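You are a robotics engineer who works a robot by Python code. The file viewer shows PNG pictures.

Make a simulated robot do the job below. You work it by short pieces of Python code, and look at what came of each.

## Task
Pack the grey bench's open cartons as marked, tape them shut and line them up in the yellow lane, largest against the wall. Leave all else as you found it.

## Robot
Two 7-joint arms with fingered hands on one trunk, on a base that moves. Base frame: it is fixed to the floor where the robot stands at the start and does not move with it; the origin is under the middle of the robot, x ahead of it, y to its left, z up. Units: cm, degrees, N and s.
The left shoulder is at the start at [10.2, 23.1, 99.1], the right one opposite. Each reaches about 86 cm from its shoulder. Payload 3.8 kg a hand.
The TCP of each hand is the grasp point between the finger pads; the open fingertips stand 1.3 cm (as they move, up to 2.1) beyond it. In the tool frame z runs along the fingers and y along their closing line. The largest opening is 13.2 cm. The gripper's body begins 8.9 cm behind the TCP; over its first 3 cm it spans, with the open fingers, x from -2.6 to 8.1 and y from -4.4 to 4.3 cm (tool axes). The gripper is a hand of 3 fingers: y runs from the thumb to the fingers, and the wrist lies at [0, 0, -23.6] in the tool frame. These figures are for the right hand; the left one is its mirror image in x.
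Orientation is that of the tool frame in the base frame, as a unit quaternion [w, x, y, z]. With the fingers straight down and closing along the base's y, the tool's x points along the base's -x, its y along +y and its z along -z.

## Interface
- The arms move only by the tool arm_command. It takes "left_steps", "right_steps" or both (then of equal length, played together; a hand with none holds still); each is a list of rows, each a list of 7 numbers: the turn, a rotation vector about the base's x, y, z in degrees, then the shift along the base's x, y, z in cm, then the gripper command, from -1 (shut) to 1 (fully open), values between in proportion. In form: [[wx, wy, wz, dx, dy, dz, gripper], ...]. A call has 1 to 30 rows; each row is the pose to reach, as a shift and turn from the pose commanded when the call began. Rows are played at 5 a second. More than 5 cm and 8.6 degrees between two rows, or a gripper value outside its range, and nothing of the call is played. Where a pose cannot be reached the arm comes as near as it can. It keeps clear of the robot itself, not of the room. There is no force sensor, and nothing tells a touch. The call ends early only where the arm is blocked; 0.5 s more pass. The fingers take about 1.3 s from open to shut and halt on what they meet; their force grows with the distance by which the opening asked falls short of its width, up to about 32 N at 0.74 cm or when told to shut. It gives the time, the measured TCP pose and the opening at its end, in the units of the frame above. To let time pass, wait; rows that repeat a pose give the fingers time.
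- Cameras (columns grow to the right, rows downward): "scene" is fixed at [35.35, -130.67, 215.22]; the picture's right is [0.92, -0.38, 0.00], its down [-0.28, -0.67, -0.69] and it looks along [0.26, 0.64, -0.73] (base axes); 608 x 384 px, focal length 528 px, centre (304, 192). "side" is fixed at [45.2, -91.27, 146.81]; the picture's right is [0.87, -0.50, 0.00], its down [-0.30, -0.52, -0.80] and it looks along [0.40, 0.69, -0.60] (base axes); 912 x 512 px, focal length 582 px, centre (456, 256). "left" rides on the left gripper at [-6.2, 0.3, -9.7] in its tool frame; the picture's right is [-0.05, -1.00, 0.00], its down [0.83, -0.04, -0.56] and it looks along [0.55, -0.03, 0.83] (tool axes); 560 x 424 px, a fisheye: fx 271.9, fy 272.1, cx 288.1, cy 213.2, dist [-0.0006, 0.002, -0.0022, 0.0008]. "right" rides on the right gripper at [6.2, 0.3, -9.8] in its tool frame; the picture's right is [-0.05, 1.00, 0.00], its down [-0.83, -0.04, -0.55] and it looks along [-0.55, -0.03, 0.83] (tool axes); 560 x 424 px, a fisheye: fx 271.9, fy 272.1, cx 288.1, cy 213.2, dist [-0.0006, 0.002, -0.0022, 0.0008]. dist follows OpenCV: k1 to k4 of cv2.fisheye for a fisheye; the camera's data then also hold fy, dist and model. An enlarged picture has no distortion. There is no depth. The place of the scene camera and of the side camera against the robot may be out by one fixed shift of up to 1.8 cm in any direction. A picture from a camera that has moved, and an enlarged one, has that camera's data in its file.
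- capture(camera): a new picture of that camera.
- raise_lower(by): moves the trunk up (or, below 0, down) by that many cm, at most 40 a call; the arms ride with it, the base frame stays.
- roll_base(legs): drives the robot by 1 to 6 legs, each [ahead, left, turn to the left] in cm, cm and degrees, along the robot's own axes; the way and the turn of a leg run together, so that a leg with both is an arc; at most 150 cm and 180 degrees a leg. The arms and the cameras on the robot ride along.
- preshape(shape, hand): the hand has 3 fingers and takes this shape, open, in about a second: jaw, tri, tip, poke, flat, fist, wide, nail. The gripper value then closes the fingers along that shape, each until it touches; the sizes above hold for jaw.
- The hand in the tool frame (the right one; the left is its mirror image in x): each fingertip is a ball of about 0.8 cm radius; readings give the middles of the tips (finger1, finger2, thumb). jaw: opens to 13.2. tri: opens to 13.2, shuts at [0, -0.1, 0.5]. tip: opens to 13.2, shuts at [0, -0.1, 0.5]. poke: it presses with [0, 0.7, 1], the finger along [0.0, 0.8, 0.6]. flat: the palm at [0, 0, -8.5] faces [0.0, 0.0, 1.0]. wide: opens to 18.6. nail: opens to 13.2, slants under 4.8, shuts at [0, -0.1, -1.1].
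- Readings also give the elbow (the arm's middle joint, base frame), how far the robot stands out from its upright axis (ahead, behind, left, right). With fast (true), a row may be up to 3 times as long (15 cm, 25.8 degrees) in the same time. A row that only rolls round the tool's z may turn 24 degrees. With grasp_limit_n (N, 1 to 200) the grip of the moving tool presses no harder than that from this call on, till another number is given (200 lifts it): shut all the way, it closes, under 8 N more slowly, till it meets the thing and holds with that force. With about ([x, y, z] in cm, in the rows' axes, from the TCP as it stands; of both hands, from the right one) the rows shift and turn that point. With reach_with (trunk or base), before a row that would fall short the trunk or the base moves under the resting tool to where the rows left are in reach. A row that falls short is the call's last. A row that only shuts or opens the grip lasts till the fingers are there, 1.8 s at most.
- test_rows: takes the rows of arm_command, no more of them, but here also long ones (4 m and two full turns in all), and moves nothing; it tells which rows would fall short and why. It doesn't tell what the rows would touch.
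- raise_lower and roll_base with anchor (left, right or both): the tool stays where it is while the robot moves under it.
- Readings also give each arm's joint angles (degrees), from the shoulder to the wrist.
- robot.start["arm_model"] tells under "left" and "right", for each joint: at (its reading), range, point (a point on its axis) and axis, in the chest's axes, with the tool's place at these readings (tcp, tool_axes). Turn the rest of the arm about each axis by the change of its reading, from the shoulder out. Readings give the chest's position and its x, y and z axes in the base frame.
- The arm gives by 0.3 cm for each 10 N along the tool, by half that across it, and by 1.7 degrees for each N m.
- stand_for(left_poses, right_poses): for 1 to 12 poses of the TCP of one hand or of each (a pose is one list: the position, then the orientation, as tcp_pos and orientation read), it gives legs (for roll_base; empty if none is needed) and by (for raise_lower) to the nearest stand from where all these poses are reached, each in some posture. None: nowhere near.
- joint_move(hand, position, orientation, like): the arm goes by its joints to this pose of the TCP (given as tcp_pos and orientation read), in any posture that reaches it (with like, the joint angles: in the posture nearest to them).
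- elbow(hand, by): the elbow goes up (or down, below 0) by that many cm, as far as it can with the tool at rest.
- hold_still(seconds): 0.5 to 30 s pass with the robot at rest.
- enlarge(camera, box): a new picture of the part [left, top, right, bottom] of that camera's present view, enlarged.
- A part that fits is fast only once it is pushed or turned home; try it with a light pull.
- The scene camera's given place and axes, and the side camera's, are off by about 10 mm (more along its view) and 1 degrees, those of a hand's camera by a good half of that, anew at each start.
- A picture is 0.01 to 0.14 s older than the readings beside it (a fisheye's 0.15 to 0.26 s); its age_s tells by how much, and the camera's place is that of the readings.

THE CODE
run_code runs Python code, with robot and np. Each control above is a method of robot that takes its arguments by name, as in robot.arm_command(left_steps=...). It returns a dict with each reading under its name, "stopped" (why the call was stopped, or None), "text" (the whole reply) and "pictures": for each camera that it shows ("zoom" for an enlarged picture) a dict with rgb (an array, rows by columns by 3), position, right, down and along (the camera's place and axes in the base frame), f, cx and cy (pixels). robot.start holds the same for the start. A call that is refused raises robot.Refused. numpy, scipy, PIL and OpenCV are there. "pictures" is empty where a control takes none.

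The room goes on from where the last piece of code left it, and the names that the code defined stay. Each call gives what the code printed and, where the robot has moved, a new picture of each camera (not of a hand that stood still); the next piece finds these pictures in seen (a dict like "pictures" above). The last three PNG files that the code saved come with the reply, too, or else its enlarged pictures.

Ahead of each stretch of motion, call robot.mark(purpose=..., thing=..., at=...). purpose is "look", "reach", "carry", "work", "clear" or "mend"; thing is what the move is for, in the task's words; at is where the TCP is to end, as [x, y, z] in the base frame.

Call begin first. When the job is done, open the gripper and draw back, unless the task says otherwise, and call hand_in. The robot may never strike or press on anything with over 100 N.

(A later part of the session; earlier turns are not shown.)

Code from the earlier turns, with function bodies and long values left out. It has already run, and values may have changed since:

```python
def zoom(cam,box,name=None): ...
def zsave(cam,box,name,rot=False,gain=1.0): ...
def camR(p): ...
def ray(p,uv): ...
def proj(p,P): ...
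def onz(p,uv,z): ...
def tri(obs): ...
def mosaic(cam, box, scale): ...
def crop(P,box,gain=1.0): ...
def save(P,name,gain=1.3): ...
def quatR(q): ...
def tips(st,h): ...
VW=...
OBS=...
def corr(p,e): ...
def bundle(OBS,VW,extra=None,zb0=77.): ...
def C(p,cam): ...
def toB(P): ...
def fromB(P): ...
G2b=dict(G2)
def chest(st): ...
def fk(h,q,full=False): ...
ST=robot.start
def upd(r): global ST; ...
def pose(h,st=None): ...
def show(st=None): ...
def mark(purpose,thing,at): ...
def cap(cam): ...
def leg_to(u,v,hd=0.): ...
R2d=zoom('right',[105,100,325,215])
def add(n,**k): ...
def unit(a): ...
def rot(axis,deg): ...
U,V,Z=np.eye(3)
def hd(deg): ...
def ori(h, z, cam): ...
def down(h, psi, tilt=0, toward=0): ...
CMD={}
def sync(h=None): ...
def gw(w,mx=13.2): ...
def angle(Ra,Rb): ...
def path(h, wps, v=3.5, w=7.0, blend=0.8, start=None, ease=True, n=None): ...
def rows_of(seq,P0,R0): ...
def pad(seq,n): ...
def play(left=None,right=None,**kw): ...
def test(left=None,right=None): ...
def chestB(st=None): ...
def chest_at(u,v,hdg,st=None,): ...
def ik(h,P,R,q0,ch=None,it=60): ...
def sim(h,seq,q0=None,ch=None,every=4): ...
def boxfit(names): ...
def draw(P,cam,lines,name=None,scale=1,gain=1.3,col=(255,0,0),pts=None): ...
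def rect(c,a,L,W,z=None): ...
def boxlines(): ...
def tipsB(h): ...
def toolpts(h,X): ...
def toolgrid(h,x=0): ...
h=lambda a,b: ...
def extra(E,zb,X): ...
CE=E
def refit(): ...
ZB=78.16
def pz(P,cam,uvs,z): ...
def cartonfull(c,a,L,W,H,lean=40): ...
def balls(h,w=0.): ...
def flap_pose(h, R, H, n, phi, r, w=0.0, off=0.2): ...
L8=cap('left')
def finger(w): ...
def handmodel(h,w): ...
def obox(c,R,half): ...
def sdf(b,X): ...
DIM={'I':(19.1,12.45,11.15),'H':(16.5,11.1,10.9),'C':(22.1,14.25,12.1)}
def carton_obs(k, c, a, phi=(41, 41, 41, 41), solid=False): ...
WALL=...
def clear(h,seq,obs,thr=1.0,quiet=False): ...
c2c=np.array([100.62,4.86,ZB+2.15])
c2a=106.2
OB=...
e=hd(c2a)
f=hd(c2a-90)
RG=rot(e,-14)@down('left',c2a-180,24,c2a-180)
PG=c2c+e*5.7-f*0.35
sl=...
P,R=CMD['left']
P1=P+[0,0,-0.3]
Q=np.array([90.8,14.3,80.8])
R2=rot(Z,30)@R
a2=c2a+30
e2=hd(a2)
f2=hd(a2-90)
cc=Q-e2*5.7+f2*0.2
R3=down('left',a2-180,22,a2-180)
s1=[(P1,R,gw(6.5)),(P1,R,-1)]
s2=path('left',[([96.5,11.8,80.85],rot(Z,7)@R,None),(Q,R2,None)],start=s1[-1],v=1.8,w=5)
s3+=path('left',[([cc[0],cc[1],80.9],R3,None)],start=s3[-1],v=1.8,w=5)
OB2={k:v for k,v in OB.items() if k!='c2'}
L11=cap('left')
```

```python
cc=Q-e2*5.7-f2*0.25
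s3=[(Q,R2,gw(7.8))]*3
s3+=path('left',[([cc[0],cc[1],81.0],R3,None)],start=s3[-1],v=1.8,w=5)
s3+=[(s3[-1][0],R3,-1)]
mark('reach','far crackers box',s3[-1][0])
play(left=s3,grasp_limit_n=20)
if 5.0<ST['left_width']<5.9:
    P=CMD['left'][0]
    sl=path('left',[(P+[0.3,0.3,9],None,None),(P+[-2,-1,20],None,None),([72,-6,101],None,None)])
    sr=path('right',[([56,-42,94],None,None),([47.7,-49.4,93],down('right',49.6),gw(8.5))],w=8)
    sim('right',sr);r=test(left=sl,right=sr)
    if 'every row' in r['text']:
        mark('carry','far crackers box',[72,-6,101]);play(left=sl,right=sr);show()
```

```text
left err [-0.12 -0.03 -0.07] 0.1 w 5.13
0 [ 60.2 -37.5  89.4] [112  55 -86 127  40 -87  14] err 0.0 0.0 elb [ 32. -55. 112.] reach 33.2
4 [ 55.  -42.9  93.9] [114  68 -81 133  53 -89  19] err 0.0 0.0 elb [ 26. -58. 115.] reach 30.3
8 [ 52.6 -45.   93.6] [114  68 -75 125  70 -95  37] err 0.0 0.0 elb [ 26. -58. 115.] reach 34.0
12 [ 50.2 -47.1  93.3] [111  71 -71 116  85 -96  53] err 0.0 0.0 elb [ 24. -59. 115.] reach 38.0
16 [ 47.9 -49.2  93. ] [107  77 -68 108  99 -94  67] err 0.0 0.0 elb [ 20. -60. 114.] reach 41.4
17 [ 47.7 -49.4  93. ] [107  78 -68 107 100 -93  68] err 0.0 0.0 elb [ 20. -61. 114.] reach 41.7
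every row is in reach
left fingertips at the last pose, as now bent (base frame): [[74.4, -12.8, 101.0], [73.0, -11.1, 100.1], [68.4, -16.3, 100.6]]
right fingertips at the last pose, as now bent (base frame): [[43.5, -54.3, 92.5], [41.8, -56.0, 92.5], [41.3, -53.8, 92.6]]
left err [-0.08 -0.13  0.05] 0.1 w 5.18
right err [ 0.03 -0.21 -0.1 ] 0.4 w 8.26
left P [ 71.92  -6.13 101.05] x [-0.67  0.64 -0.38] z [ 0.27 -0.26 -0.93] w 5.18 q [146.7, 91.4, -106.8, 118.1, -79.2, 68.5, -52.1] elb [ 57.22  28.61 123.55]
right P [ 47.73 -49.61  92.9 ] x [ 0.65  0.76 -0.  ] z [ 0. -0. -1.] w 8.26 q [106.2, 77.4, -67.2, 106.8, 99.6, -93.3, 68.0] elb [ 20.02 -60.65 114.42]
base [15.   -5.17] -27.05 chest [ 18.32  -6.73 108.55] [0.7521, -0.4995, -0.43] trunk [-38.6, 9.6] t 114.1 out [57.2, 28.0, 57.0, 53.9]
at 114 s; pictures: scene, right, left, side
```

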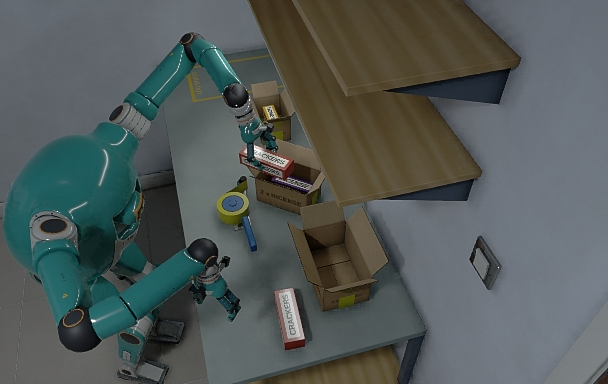

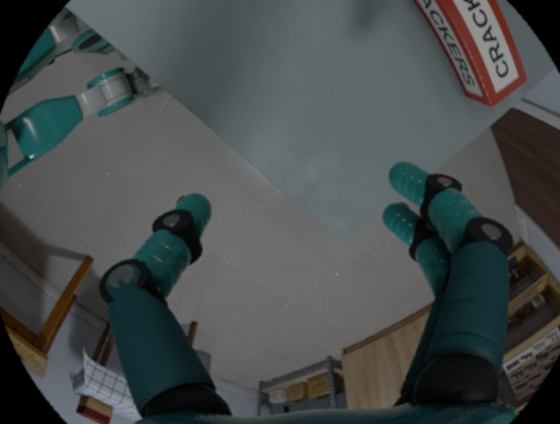

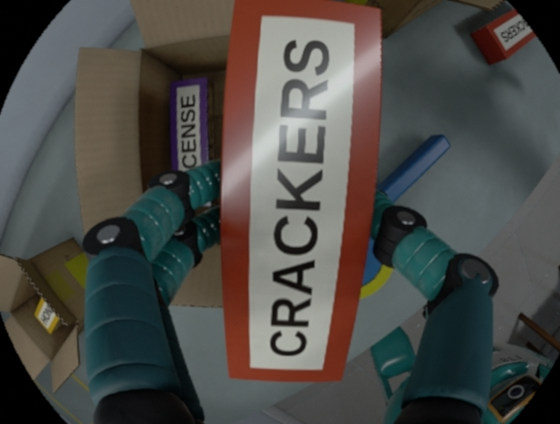

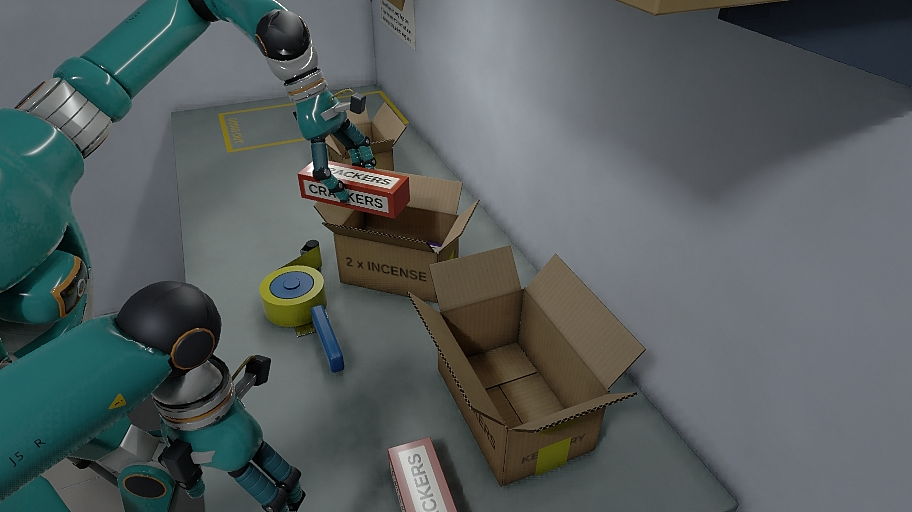

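```python
# gun frame: origin roller centre, columns (a: handle->nose, b: travel, c = b x a)
G0=np.array([65.77,5.53,ZB+2.85]);ga=92.
GR0=np.c_[hd(ga),hd(ga-90),Z]
def circ(c,r,z,n=24): return [[c[0]+r*np.cos(t),c[1]+r*np.sin(t),z] for t in np.linspace(0,2*np.pi,n+1)]
GUN=dict(hub=(-10.5,-6.05),rr=5.35,ro=1.17,blade=(-1.08,-2.54),hb=-3.4,ha=(-15.6,-28.6),ht=1.0,hw=1.55)
def gunlines(G,R):
    g=GUN;L=[]
    for z in (2.45,-2.45): L+=[circ(g['hub'],g['rr'],z),circ((0,0),g['ro'],z,12)]
    L+=[[[*g['blade'],2.45],[*g['blade'],-2.45]]]
    for z in (g['hw'],-g['hw']): L+=[[[g['ha'][0],g['hb']-g['ht'],z],[g['ha'][1],g['hb']-g['ht'],z],[g['ha'][1],g['hb']+g['ht'],z],[g['ha'][0],g['hb']+g['ht'],z]]]
    return [G+np.array(l,float)@R.T for l in L]
draw(R2d,'right',gunlines(G0,GR0),'a.png',2);draw(G2b,'side',gunlines(G0,GR0),'b.png')
# tool pose on the gun: x = a, y = b, z = -c
GT=np.array([-17.4,-3.4,-0.1]);RT=np.diag([1.,1,-1])
print(np.linalg.det(GR0),np.linalg.det(GR0@RT))
def gun_at(c,tdeg,s,z,th):
    t=hd(tdeg);r=np.radians(th);a=-(t*np.sin(r)+Z*np.cos(r));b=t*np.cos(r)-Z*np.sin(r)
    return np.array([c[0],c[1],0])+t*s+Z*z,np.c_[a,b,np.cross(b,a)]
def tool_of(G,R): return G+R@GT,R@RT
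def stroke(k,c,tdeg):
    L,W,H=DIM[k];zr=ZB+H+0.5
    return [(*tool_of(*gun_at(c,tdeg,s,z,th)),-1) for s,z,th in [(-L/2-4,zr-2,0),(-L/2-1.2,zr-4.5,0),(-L/2-1.2,zr+1.2,0),(0,zr+1.2,0),(L/2,zr+1.2,30),(L/2+1.2,zr,60),(L/2+1.2,zr-4.5,65),(L/2+1.2,zr-4.5,40)]]
for base,c,td in [((15.5,-35,10),(79,-41),140),((15.5,-35,0),(78,-41),135)]:
    ch=chest_at(*base);print(base)
    Pg,Rg=tool_of(G0,GR0)
    sq=path('right',[([68.2,-50.7,81],down('right',86.6),0),(Pg+[0,0,10],Rg,0),(Pg,None,0),(Pg+[0,0,8],None,0)]+stroke('C',c,td),start=(np.array([68,-50,93.]),down('right',86.6),0),v=5,w=12)
    sim('right',sq,ch=ch,every=3)
```

```text
-1.0000000000000002 1.0000000000000002
(15.5, -35, 10)
0 [ 68.  -50.1  91.4] [105  77 -68 108  99 -92  69] err 0.0 0.0 elb [ 53. -76. 114.] reach 41.3
3 [ 67.7 -46.9  82. ] [ 98  69 -73 108  89 -83  74] err 0.0 0.0 elb [ 55. -74. 109.] reach 41.4
6 [ 65.8 -32.8  85.6] [108  48 -73  99  90 -90  85] err 0.0 0.0 elb [ 60. -62. 109.] reach 45.0
9 [ 63.9 -18.6  89.2] [117  25 -73  76  92 -93  85] err 0.0 0.0 elb [ 59. -48. 111.] reach 52.5
12 [ 63.  -12.   83.7] [116  11 -76  59  89 -88  80] err 0.0 0.0 elb [ 56. -41. 108.] reach 56.9
15 [ 65.2 -14.9  90.2] [122  18 -76  68  88 -93  77] err 0.0 0.0 elb [ 57. -44. 113.] reach 54.7
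18 [ 72.3 -24.5  94.2] [125  37 -84  97  70 -88  63] err 0.0 0.0 elb [ 59. -54. 117.] reach 45.6
21 [ 79.3 -34.1  98.3] [124  61 -93 118  41 -72  45] err 0.0 0.0 elb [ 57. -67. 118.] reach 37.2
24 [ 86.4 -43.6 102.3] [114  85 -96 114   4 -32  34] err 0.0 0.0 elb [ 50. -79. 116.] reach 38.7
27 [ 92.  -51.6 105.1] [ 62  70 -21  81 -44  25  30] err 0.0 0.0 elb [ 49. -80. 100.] reach 51.0
30 [ 86.5 -47.2 109.4] [ 65  81 -29  98 -47  12  43] err 0.0 0.0 elb [ 47. -82. 105.] reach 45.0
33 [ 75.2 -37.7 109.1] [105  93 -82 128 -27 -23  22] err 0.0 0.0 elb [ 47. -82. 115.] reach 32.4
36 [ 64.6 -28.8 107.2] [ 160   57 -147  144  -29  -70   24] err 0.2 0.2 elb [ 51. -64. 132.] reach 24.9
37 [ 62.  -26.6 104.8] [ 158   43 -147  144  -26  -82   17] err 1.1 0.9 elb [ 52. -56. 131.] reach 24.9
38 [ 59.8 -24.8 101.7] [ 155   29 -147  144  -20  -95   11] err 0.9 0.7 elb [ 52. -49. 130.] reach 24.9
39 [ 59.2 -24.3  98.5] [ 151   24 -147  144  -19 -102    8] err 0.0 0.0 elb [ 53. -46. 127.] reach 24.9
42 [ 63.1 -27.5 101.8] [ 151   46 -147  144  -30  -85   22] err 0.0 0.0 elb [ 54. -58. 128.] reach 24.9
(15.5, -35, 0)
0 [ 68.  -50.1  91.3] [110  60 -69  97  96 -94  65] err 0.0 0.0 elb [ 51. -75. 113.] reach 45.4
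3 [ 67.7 -46.7  82. ] [103  53 -74  97  88 -86  69] err 0.0 0.0 elb [ 53. -73. 108.] reach 45.6
6 [ 65.7 -32.3  85.7] [112  33 -73  86  90 -90  78] err 0.0 0.0 elb [ 56. -61. 109.] reach 49.4
9 [ 63.8 -17.9  89.4] [122   9 -72  59  92 -93  75] err 0.0 0.0 elb [ 54. -46. 111.] reach 57.0
12 [ 63.  -12.   83.3] [121  -7 -75  36  89 -88  67] err 0.0 0.0 elb [ 49. -39. 108.] reach 60.7
15 [ 65.7 -16.   90.6] [127   4 -76  55  87 -91  66] err 0.0 0.0 elb [ 52. -43. 113.] reach 57.8
18 [ 72.5 -26.2  94.8] [129  27 -85  90  68 -85  56] err 0.0 0.0 elb [ 55. -55. 118.] reach 48.2
21 [ 79.4 -36.5  99. ] [128  52 -96 112  38 -67  42] err 0.0 0.0 elb [ 53. -68. 119.] reach 39.8
24 [ 86.3 -46.8 103.2] [115  73 -95 106  -4 -26  35] err 0.0 0.0 elb [ 47. -80. 116.] reach 42.2
27 [ 89.6 -52.4 105.7] [ 78  65 -41  82 -40  17  28] err 0.0 0.0 elb [ 46. -81. 102.] reach 50.7
30 [ 82.1 -44.9 109.4] [101  78 -74 107 -39  -9  44] err 0.0 0.0 elb [ 45. -83. 112.] reach 41.8
33 [ 71.5 -34.4 109. ] [ 127   72 -101  129  -20  -41   15] err 0.0 0.0 elb [ 47. -78. 119.] reach 31.9
36 [ 62.5 -25.3 104.9] [ 134   48 -110  138  -14  -72  -12] err 0.0 0.0 elb [ 53. -66. 121.] reach 27.9
39 [ 60.9 -23.8  98.7] [ 129   38 -116  135  -21  -82  -17] err 0.0 0.0 elb [ 55. -61. 117.] reach 29.3
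41 [ 63.3 -26.2 101.8] [ 128   48 -112  136  -21  -72   -5] err 0.0 0.0 elb [ 54. -67. 118.] reach 28.7
at 114 s; pictures: a.png, b.png
```

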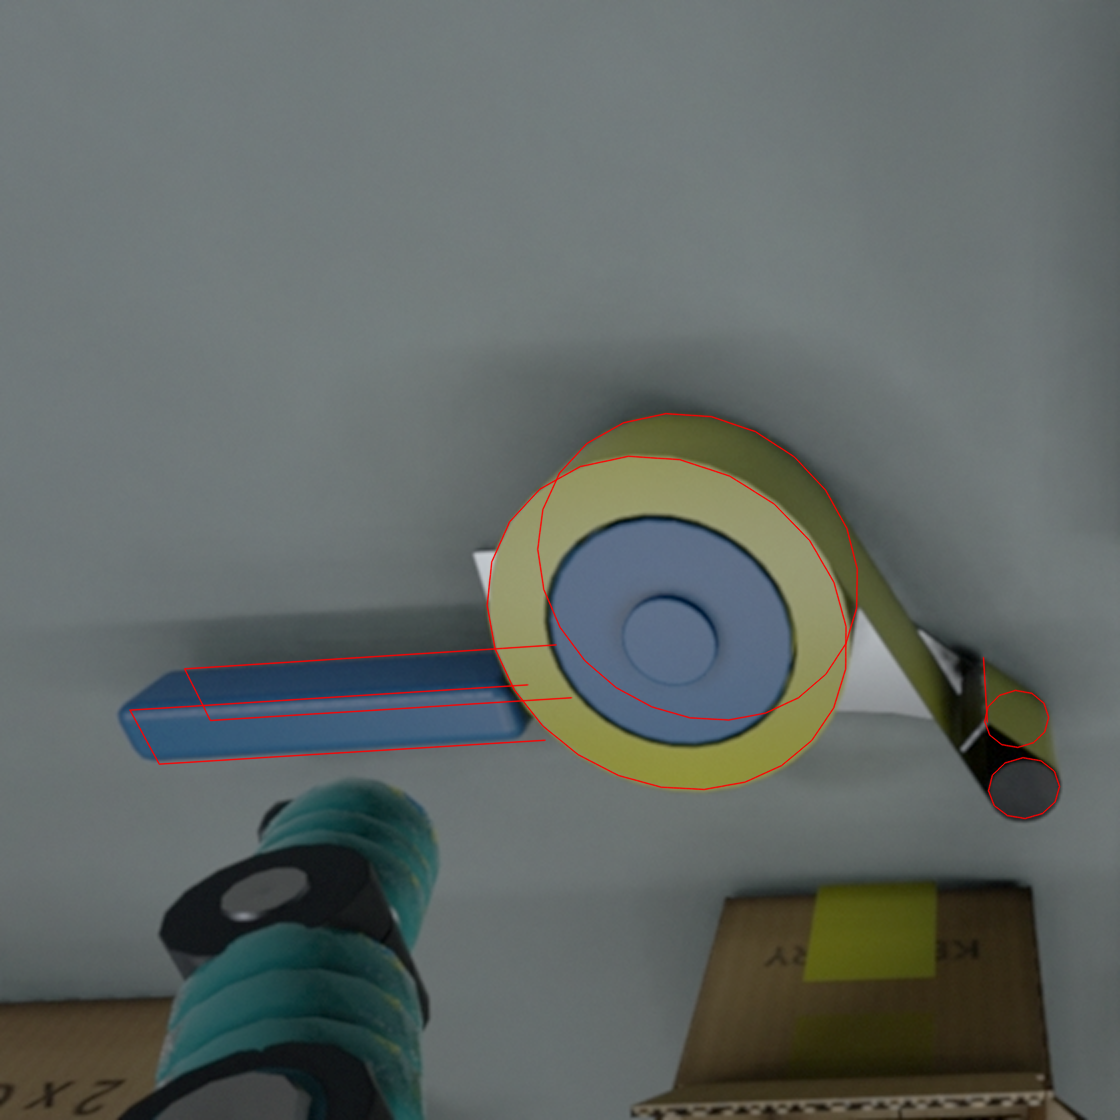

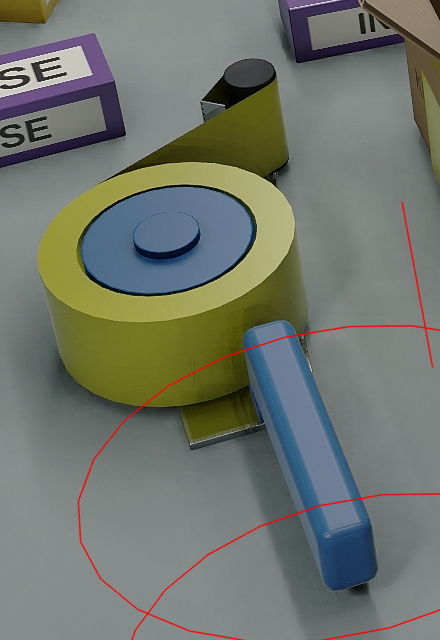

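```python
GT=np.array([-18.4,-3.4,-0.1]);GUN['ha']=(-16.2,-28.9)
mark('carry','far crackers box',[78.5,-35.5,86])
l=leg_to(15.2,-34,0);print(l)
upd(robot.roll_base(legs=[l]));sync();show()
R12=cap('right');L12=cap('left')
Ls=cartonfull((85.6,-39.15),90.4,22.1,14.25,12.1)+boxlines()[4:]
draw(R12,'right',Ls,'a.png',2);
```

```text
[6.997191577746287, -28.24405731860927, 27.049999999999997]
left P [ 66.37  -8.07 100.89] x [-0.89  0.26 -0.38] z [ 0.36 -0.11 -0.93] w 5.18 q [146.7, 91.3, -106.8, 118.1, -79.2, 68.5, -52.1] elb [ 37.12  16.08 123.53]
right P [ 64.82 -57.89  92.86] x [0.23 0.97 0.  ] z [ 0.01 -0.   -1.  ] w 8.26 q [106.2, 77.4, -67.2, 106.8, 99.5, -93.4, 67.8] elb [ 45.01 -80.42 114.09]
base [ 14.98 -33.16] 0.15 chest [ 18.98 -33.36 108.62] [0.8973, -0.0995, -0.4301] trunk [-38.7, 9.5] t 117.4 out [57.2, 28.0, 56.9, 54.0]
at 117 s; pictures: scene, right, left, side, a.png
```

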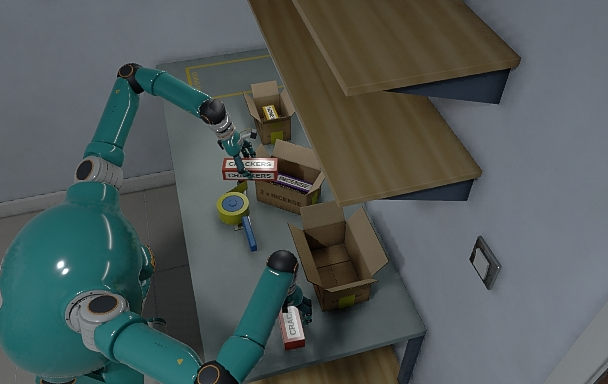

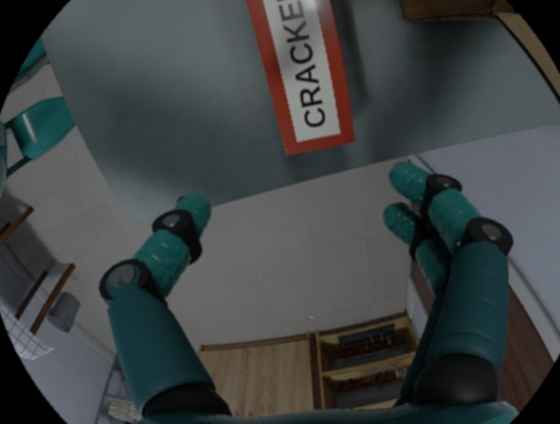

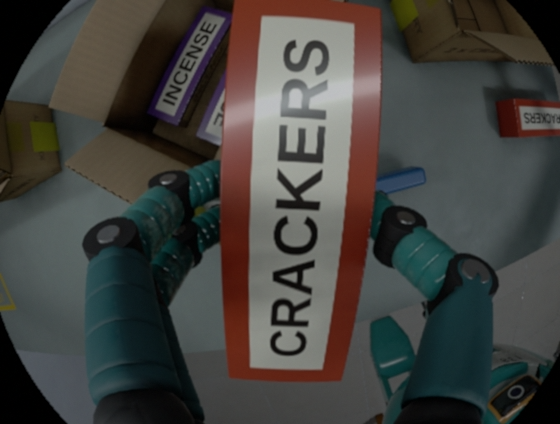

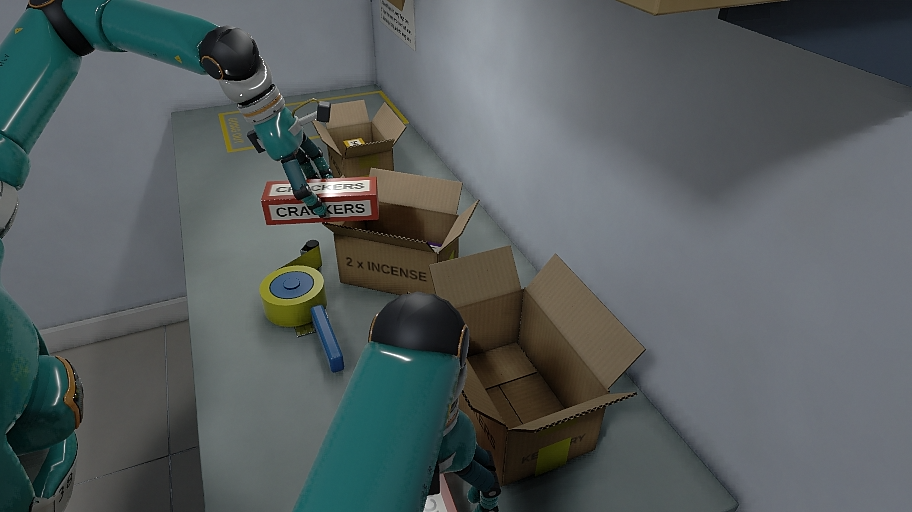

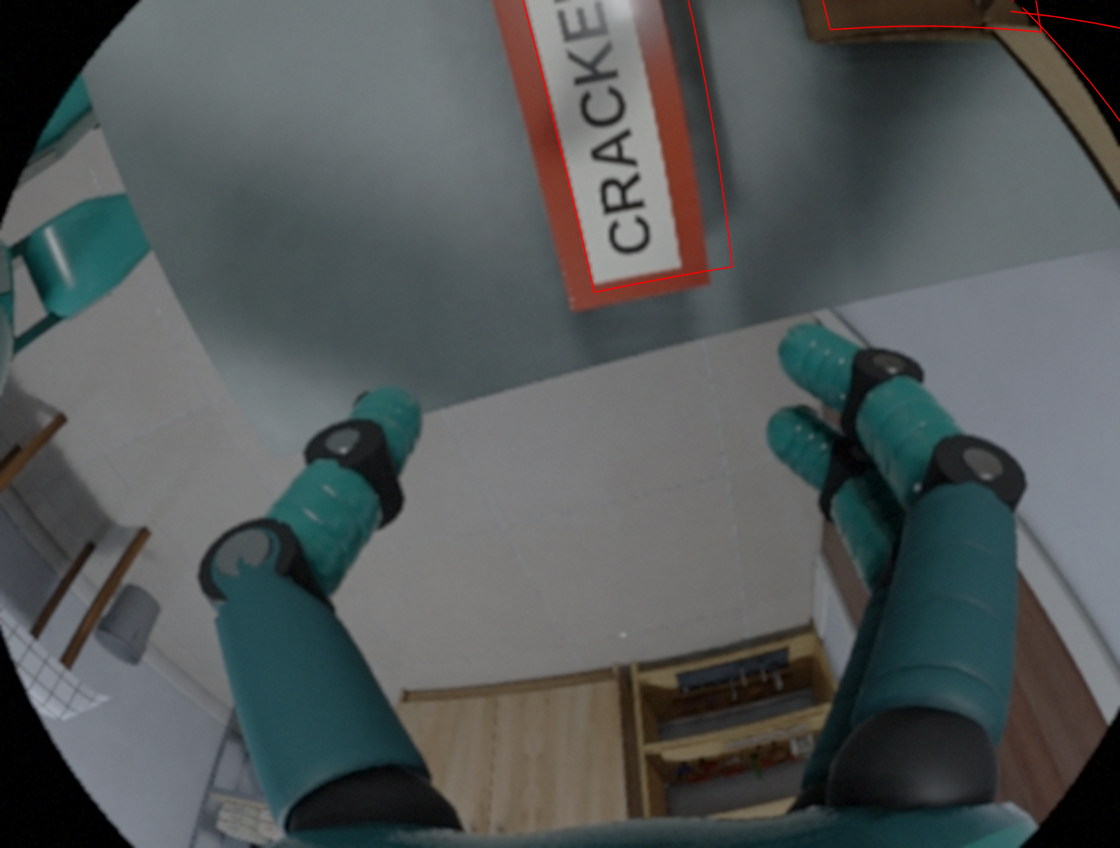

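```python
VW.update({'R12':(R12,'right'),'L8':(L8,'left'),'L12':(L12,'left')})
add('c1_t00',R12=(285.5,155.5));add('c1_t10',R12=(355,142));add('C_b00',R12=(406,21))
add('g_hub',L8=(398.5,231));add('g_rol',L8=(297,226))
OBS['i2_t01'].pop('L3',None)
E,zb,PT,s=bundle(OBS,VW,extra,zb0=78.16)
print(E,zb,np.sqrt(np.mean(s.fun**2)))
CEold=CE;CE=E
for n in PT:
    e=[int(np.linalg.norm(proj(corr(VW[v][0],E[VW[v][1]]),PT[n])[0]-uv)) for v,uv in OBS[n].items()]
    if n[0] in 'CgL' or n[:2]=='c1' or n in('H_t00','H_t11') or max(e)>2: print(n,toB(PT[n]),e)
BX=refit();print(BX['c1'])
print(pz(R12,'right',[(285.5,155.5),(355,142)],zb+4.3),pz(R12,'right',[(406,21)],zb))
```

```text
{'scene': array([ 0.1 ,  0.22,  0.4 ,  1.07,  0.19, -1.23]), 'side': array([-0.25,  0.1 ,  0.82,  0.78,  0.1 , -1.49]), 'right': array([ 0.63, -0.15, -0.38, -0.53, -0.31, -0.61]), 'left': array([ 0.71, -0.01, -0.18, -0.5 , -0.31,  0.32])} 78.1338755664607 0.6425063364893343
i1_t00 [44.77  9.66 81.33] [0, 3, 2, 1, 0, 1]
I_fym0 [ 73.62 -10.17  94.  ] [1, 6, 1, 1]
I_t11 [92.3   5.9  89.25] [2, 3]
c1_t01 [ 65.29 -42.15  82.41] [0, 0, 0]
c1_t11 [ 70.96 -42.55  82.43] [1, 1, 1]
c1_t10 [ 69.85 -59.38  82.39] [1, 2, 2]
c1_t00 [ 64.15 -59.02  82.45] [0, 1, 3]
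c1_b00 [ 64.17 -58.89  78.1 ] [1, 1]
C_b00 [ 77.99 -50.32  78.16] [0, 1, 1, 3]
C_t00 [ 78.   -50.3   90.18] [3, 1, 0]
C_fxm0 [ 73.34 -49.85  95.74] [0, 0, 0]
C_fxm1 [ 73.08 -29.1   96.21] [0, 0]
C_b10 [ 92.43 -50.18  78.13] [0, 0]
C_fxp1 [ 96.54 -28.7   96.04] [1, 0]
C_fxp0 [ 96.56 -50.11  96.19] [0, 0]
C_fyp0 [ 78.23 -23.56  95.44] [0, 0]
C_fym0 [ 78.69 -54.64  94.88] [0, 0]
C_fym1 [ 91.6  -55.06  95.71] [0, 0]
C_t11 [ 91.91 -28.29  90.41] [0, 0]
C_t01 [ 77.99 -28.29  90.28] [0, 0]
L_b00 [54.28 61.79 78.14] [1, 0, 0]
L_b01 [54.12 88.74 78.13] [0, 0]
H_t00 [77.12 26.69 89.15] [0, 0]
H_t11 [88.24 43.1  88.98] [0, 0]
g_hub [59.7  -5.13 83.73] [1, 0, 2, 0, 1]
g_rol [65.44  5.54 83.52] [2, 0, 1, 1, 0, 0, 0]
H_b00 [76.85 26.72 78.15] [3, 0, 1]
(array([ 67.56, -50.77,  82.42]), np.float64(86.19206108234751), array([ 5.7 , 16.89]))
[[ 63.91 -59.18  82.43]
 [ 69.67 -59.53  82.43]] [[ 77.71 -50.53  78.13]]
at 117 s; pictures: none, as the robot has not moved
```

```python
ZB=78.14
c1c=np.array([67.4,-50.9,ZB+2.15]);c1a=86.2
CC=(84.95,-39.4)
OB={**WALL,**carton_obs('I',(79.9,-2.9),-40),**carton_obs('C',CC,90.1)}
RG=down('right',c1a,11,c1a-90);PG=np.array([67.35,-50.9,81.0])
s1=path('right',[(PG-RG[:,2]*6.5,RG,gw(8.3)),(PG,None,None)],v=2.5,w=5)
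clear('right',s1,{**OB,'c1':obox(c1c,rot(Z,c1a),[8.42,2.85,2.15])},1.5)
s1+=[(PG,RG,-1)]
RP=down('right',90.1,11,0.1)
s2=path('right',[(PG+[-1.5,0,10],None,None),([65.5,-47,101.5],RP,None),([80,-39.4,101.5],down('right',90.1,14,0),None),([85.7,-39.4,94],RP,None),([85.85,-39.4,88.5],None,None)],start=s1[-1])
s3=path('right',[([85.85,-39.4,81.6],None,None)],start=s2[-1],v=2)
clear('right',[(p,r,gw(5.3)) for p,r,g in s2+s3],OB,1.5)
r=test(right=s1+s2+s3)
if 'every row' in r['text']:
    mark('reach','near crackers box',PG);play(right=s1,grasp_limit_n=20)
    if 4.9<ST['right_width']<5.9:
        mark('carry','near crackers box',[85.85,-39.4,81.6]);play(right=s2);show()
        R13=cap('right');draw(R13,'right',cartonfull(CC,90.1,22.1,14.25,12.1),'a.png',2)
```

```text
right clearance {'bench': (0.62, 7, 'thtip'), 'c1': (1.1, 6, 'f2tip')}
right clearance {'Cwall2': (0.68, 18, 'thpip'), 'Cflap2': (0.88, 18, 'thpip'), 'Cwall3': (0.01, 17, 'f1dip'), 'Cflap3': (0.09, 17, 'f1dip')}
every row is in reach
right fingertips at the last pose, as now bent (base frame): [[86.1, -48.0, 82.1], [85.8, -50.4, 82.0], [76.0, -48.1, 80.3]]
right err [-0.02 -0.03  0.13] 0.2 w 5.28
right err [0.06 0.06 0.09] 0.1 w 5.25
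left P [ 66.37  -8.03 100.93] x [-0.89  0.26 -0.38] z [ 0.36 -0.11 -0.93] w 5.15 q [146.7, 91.4, -106.8, 118.1, -79.2, 68.5, -52.1] elb [ 37.11  16.23 123.71]
right P [ 85.91 -39.34  88.59] x [-0.  1. -0.] z [ 0.19 -0.   -0.98] w 5.25 q [115.7, 26.8, -73.4, 39.0, 83.5, -83.3, 37.3] elb [ 56.   -54.89 110.63]
base [ 14.98 -33.18] 0.15 chest [ 18.89 -33.36 108.73] [0.8975, -0.0996, -0.4296] trunk [-38.7, 9.5] t 125.2 out [76.6, 28.0, 57.0, 30.5]
at 125 s; pictures: scene, right, side, a.png
```

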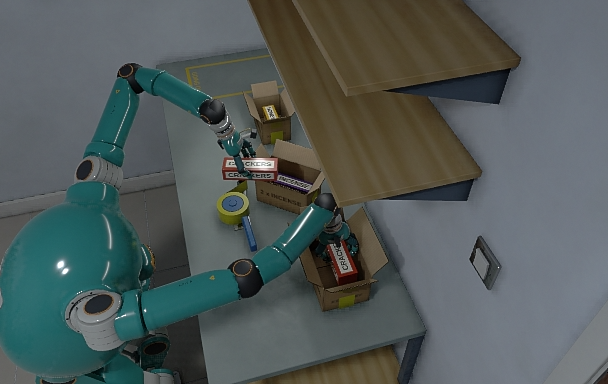

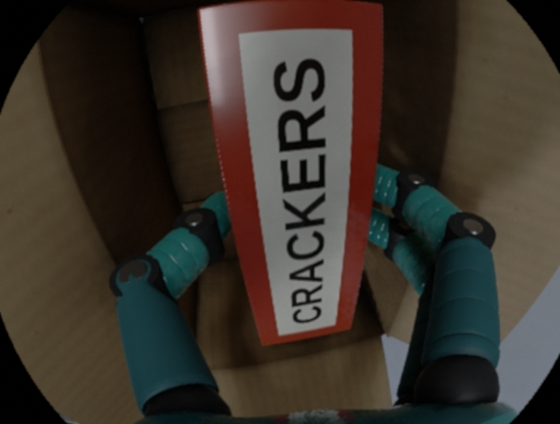

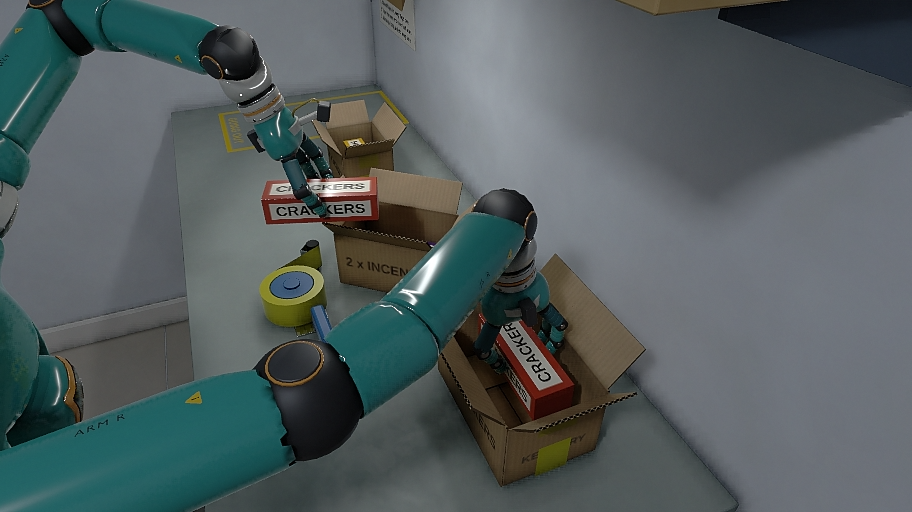

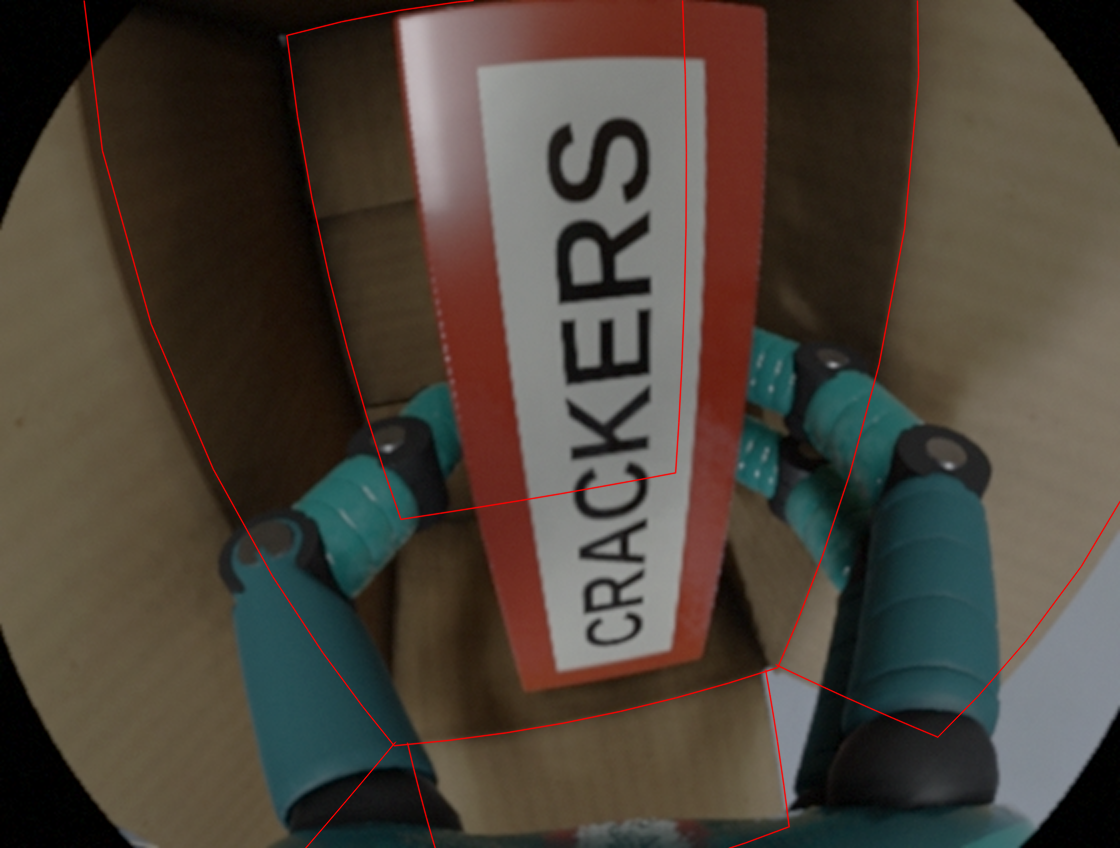

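```python
s3=path('right',[([85.5,-39.4,86.5],None,None),([85.5,-39.4,81.7],None,None)],v=1.6)
play(right=s3)
if abs(pose('right')[0][2]-81.7)<0.4:
    mark('reach','crackers carton',[85.5,-39.4,81.7])
    play(right=[(s3[-1][0],RP,gw(w)) for w in (5.5,6.2,7,7.8,8.2,8.2,8.2)]);print(ST['right_fingertips'])
show()
```

```text
right err [-0.05  0.05 -0.05] 0.1 w 5.25
right err [-0.08  0.06 -0.1 ] 0.1 w 7.96
[[1.26, 4.72, 0.6], [-1.26, 4.69, 0.61], [0.09, -4.91, 0.46]]
left P [ 66.37  -8.03 100.88] x [-0.89  0.26 -0.38] z [ 0.36 -0.11 -0.93] w 5.15 q [146.7, 91.3, -106.8, 118.2, -79.3, 68.5, -52.1] elb [ 37.05  15.86 123.48]
right P [ 85.42 -39.34  81.6 ] x [-0.  1. -0.] z [ 0.19 -0.   -0.98] w 7.96 q [109.3, 26.0, -73.7, 40.9, 80.3, -78.0, 39.0] elb [ 55.85 -55.47 106.83]
base [ 14.98 -33.18] 0.15 chest [ 18.89 -33.34 108.73] [0.8975, -0.0996, -0.4297] trunk [-38.7, 9.5] t 129.6 out [76.7, 28.0, 57.0, 30.8]
at 130 s; pictures: scene, right, side
```

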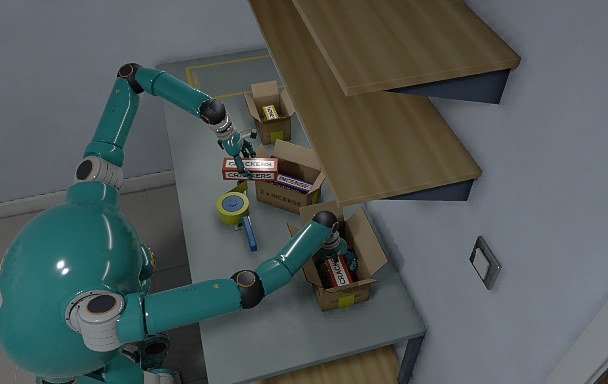

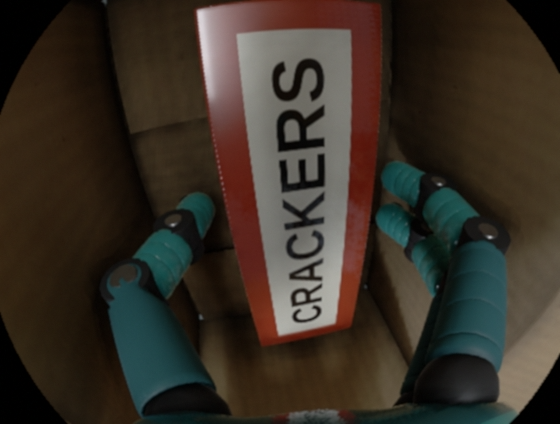

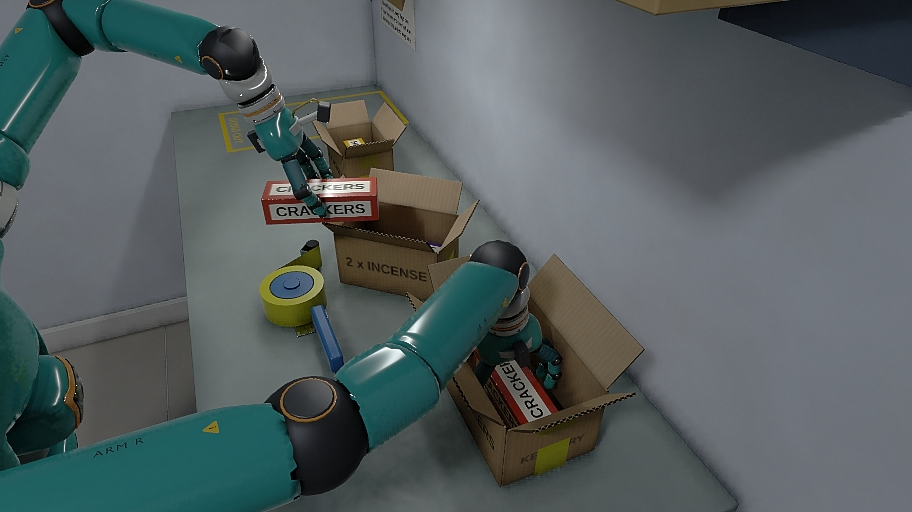

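```python
P=CMD['right'][0]
play(right=[(P,RP,gw(w)) for w in (9,9.8,9.8,9.8)])
if ST['right_width']<9.3:
    CC2=np.array([78.5,-35.5,0]);Rz=rot(Z,62)
    off=P-np.array([*CC,0])
    Q=CC2+Rz@off
    mark('carry','crackers carton',Q)
    sr=path('right',[([82,-38.8,P[2]+0.5],rot(Z,20)@RP,None),(Q+[0,0,0.5],Rz@RP,None),(Q,None,None)],v=1.5,w=6,blend=0.3)
    r=test(right=sr)
    if 'every row' in r['text']: play(right=sr)
show()
```

```text
right err [-0.1   0.04 -0.05] 0.3 w 9.3
left P [ 66.36  -8.03 100.88] x [-0.89  0.26 -0.38] z [ 0.36 -0.11 -0.93] w 5.15 q [146.7, 91.3, -106.8, 118.2, -79.3, 68.5, -52.1] elb [ 37.05  15.86 123.48]
right P [ 85.4  -39.36  81.65] x [ 0.  1. -0.] z [ 0.19 -0.   -0.98] w 9.3 q [109.4, 25.9, -73.6, 40.6, 80.4, -78.2, 38.8] elb [ 55.67 -55.38 106.81]
base [ 14.98 -33.18] 0.15 chest [ 18.88 -33.35 108.73] [0.8975, -0.0996, -0.4296] trunk [-38.7, 9.5] t 136.7 out [76.8, 28.0, 57.0, 30.8]
at 137 s; pictures: scene, right, side
```

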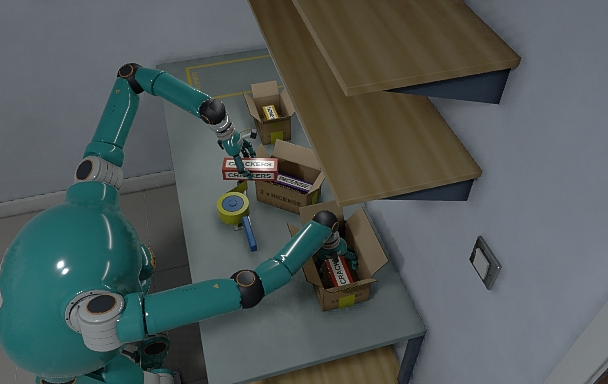

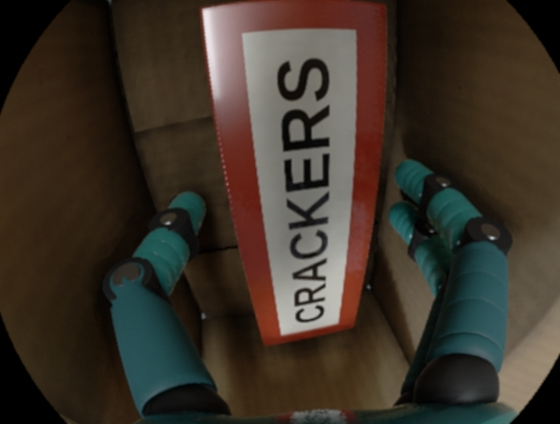

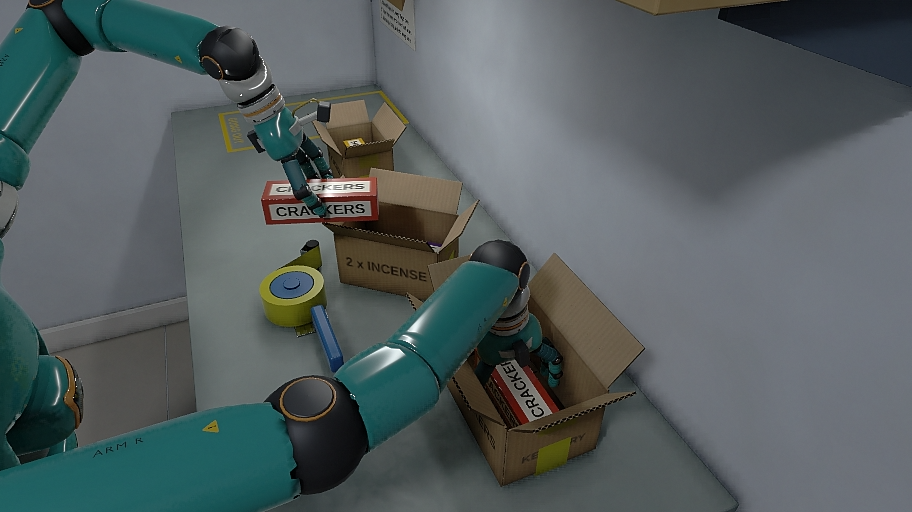

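```python
P=CMD['right'][0]
CC2=np.array([78.5,-35.5,0]);Rz=rot(Z,62)
off=P-np.array([CC[0]+0.2,CC[1],0])
Q=CC2+Rz@off
mark('carry','crackers carton',Q)
sr=[(P,RP,gw(10.8))]*3
sr+=path('right',[([82,-38.8,P[2]+0.5],rot(Z,20)@RP,None),(Q+[0,0,0.5],Rz@RP,None),(Q,None,None)],v=1.5,w=6,blend=0.3,start=sr[-1])
r=test(right=sr)
if 'every row' in r['text']: play(right=sr)
show()
```

```text
every row is in reach
right fingertips at the last pose, as now bent (base frame): [[76.3, -38.6, 82.1], [78.3, -39.9, 82.1], [71.3, -48.1, 80.1]]
right err [-0.07 -0.22  0.14] 0.2 w 9.94
left P [ 66.35  -8.04 100.89] x [-0.89  0.26 -0.38] z [ 0.36 -0.11 -0.93] w 5.15 q [146.5, 91.2, -106.9, 118.2, -79.4, 68.2, -52.0] elb [ 36.9   15.95 123.44]
right P [ 78.6  -35.41  81.84] x [-0.89  0.47  0.  ] z [ 0.09  0.17 -0.98] w 9.94 q [105.9, 34.4, -72.2, 62.7, 87.8, -76.7, -11.6] elb [ 55.44 -60.76 106.63]
base [ 14.98 -33.18] 0.15 chest [ 18.92 -33.29 108.91] [0.8986, -0.0997, -0.4274] trunk [-38.7, 9.5] t 145.0 out [68.4, 28.0, 57.0, 34.0]
at 145 s; pictures: scene, right, side
```

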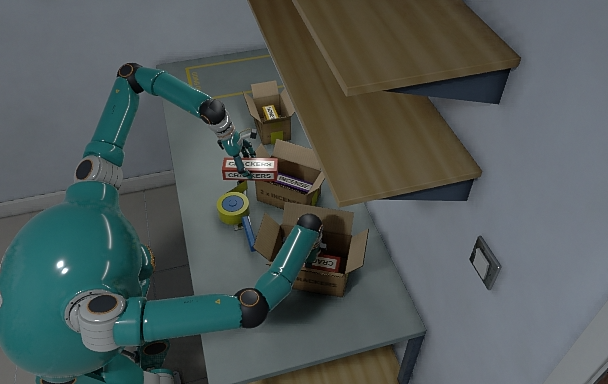

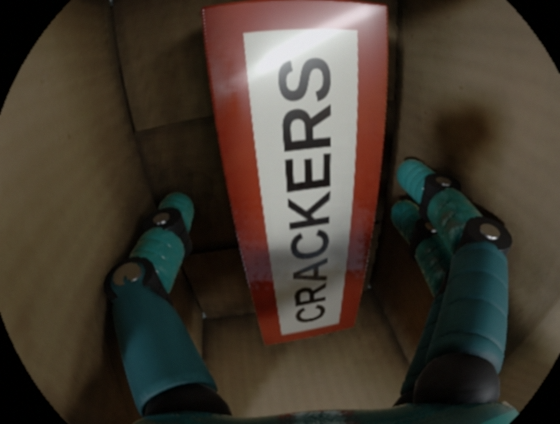

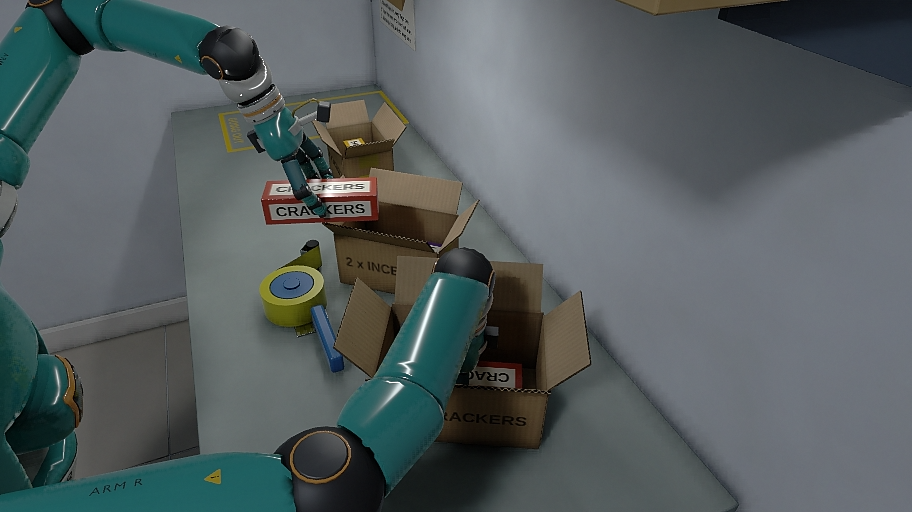

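```python
P,R=CMD['right'];CC=np.array([78.45,-35.7]);CA=-28.
e,f=hd(CA),hd(CA+90)
mark('clear','crackers carton',[84,-50,101])
sr=[(P,R,gw(6.7))]*4
sr+=path('right',[(P+[0,0,4.5],None,gw(6.5)),(P+[0,0,12],None,gw(5.5)),(P+[0,0,19]-f*1.5,None,gw(6))],start=sr[-1],v=2.5)
play(right=sr)
R14=cap('right');draw(R14,'right',cartonfull(CC,CA,22.1,14.25,12.1)+[rect([*(CC+0.4*f[:2]),ZB+4.9],CA,16.8,5.7)],'a.png',2);show()
```

```text
right err [-0.05 -0.03  0.06] 0.2 w 5.87
left P [ 66.37  -8.03 100.87] x [-0.89  0.26 -0.38] z [ 0.36 -0.11 -0.93] w 5.15 q [146.3, 91.2, -107.0, 118.2, -79.4, 68.1, -52.0] elb [ 36.9   15.95 123.44]
right P [ 77.91 -36.55 100.76] x [-0.88  0.47 -0.  ] z [ 0.09  0.17 -0.98] w 5.87 q [120.8, 38.7, -64.8, 60.6, 95.0, -94.4, -12.0] elb [ 54.9  -60.64 115.87]
base [ 14.98 -33.18] 0.15 chest [ 18.89 -33.23 108.84] [0.8989, -0.0997, -0.4266] trunk [-38.7, 9.5] t 148.5 out [67.5, 28.0, 57.0, 34.6]
at 148 s; pictures: scene, right, side, a.png
```

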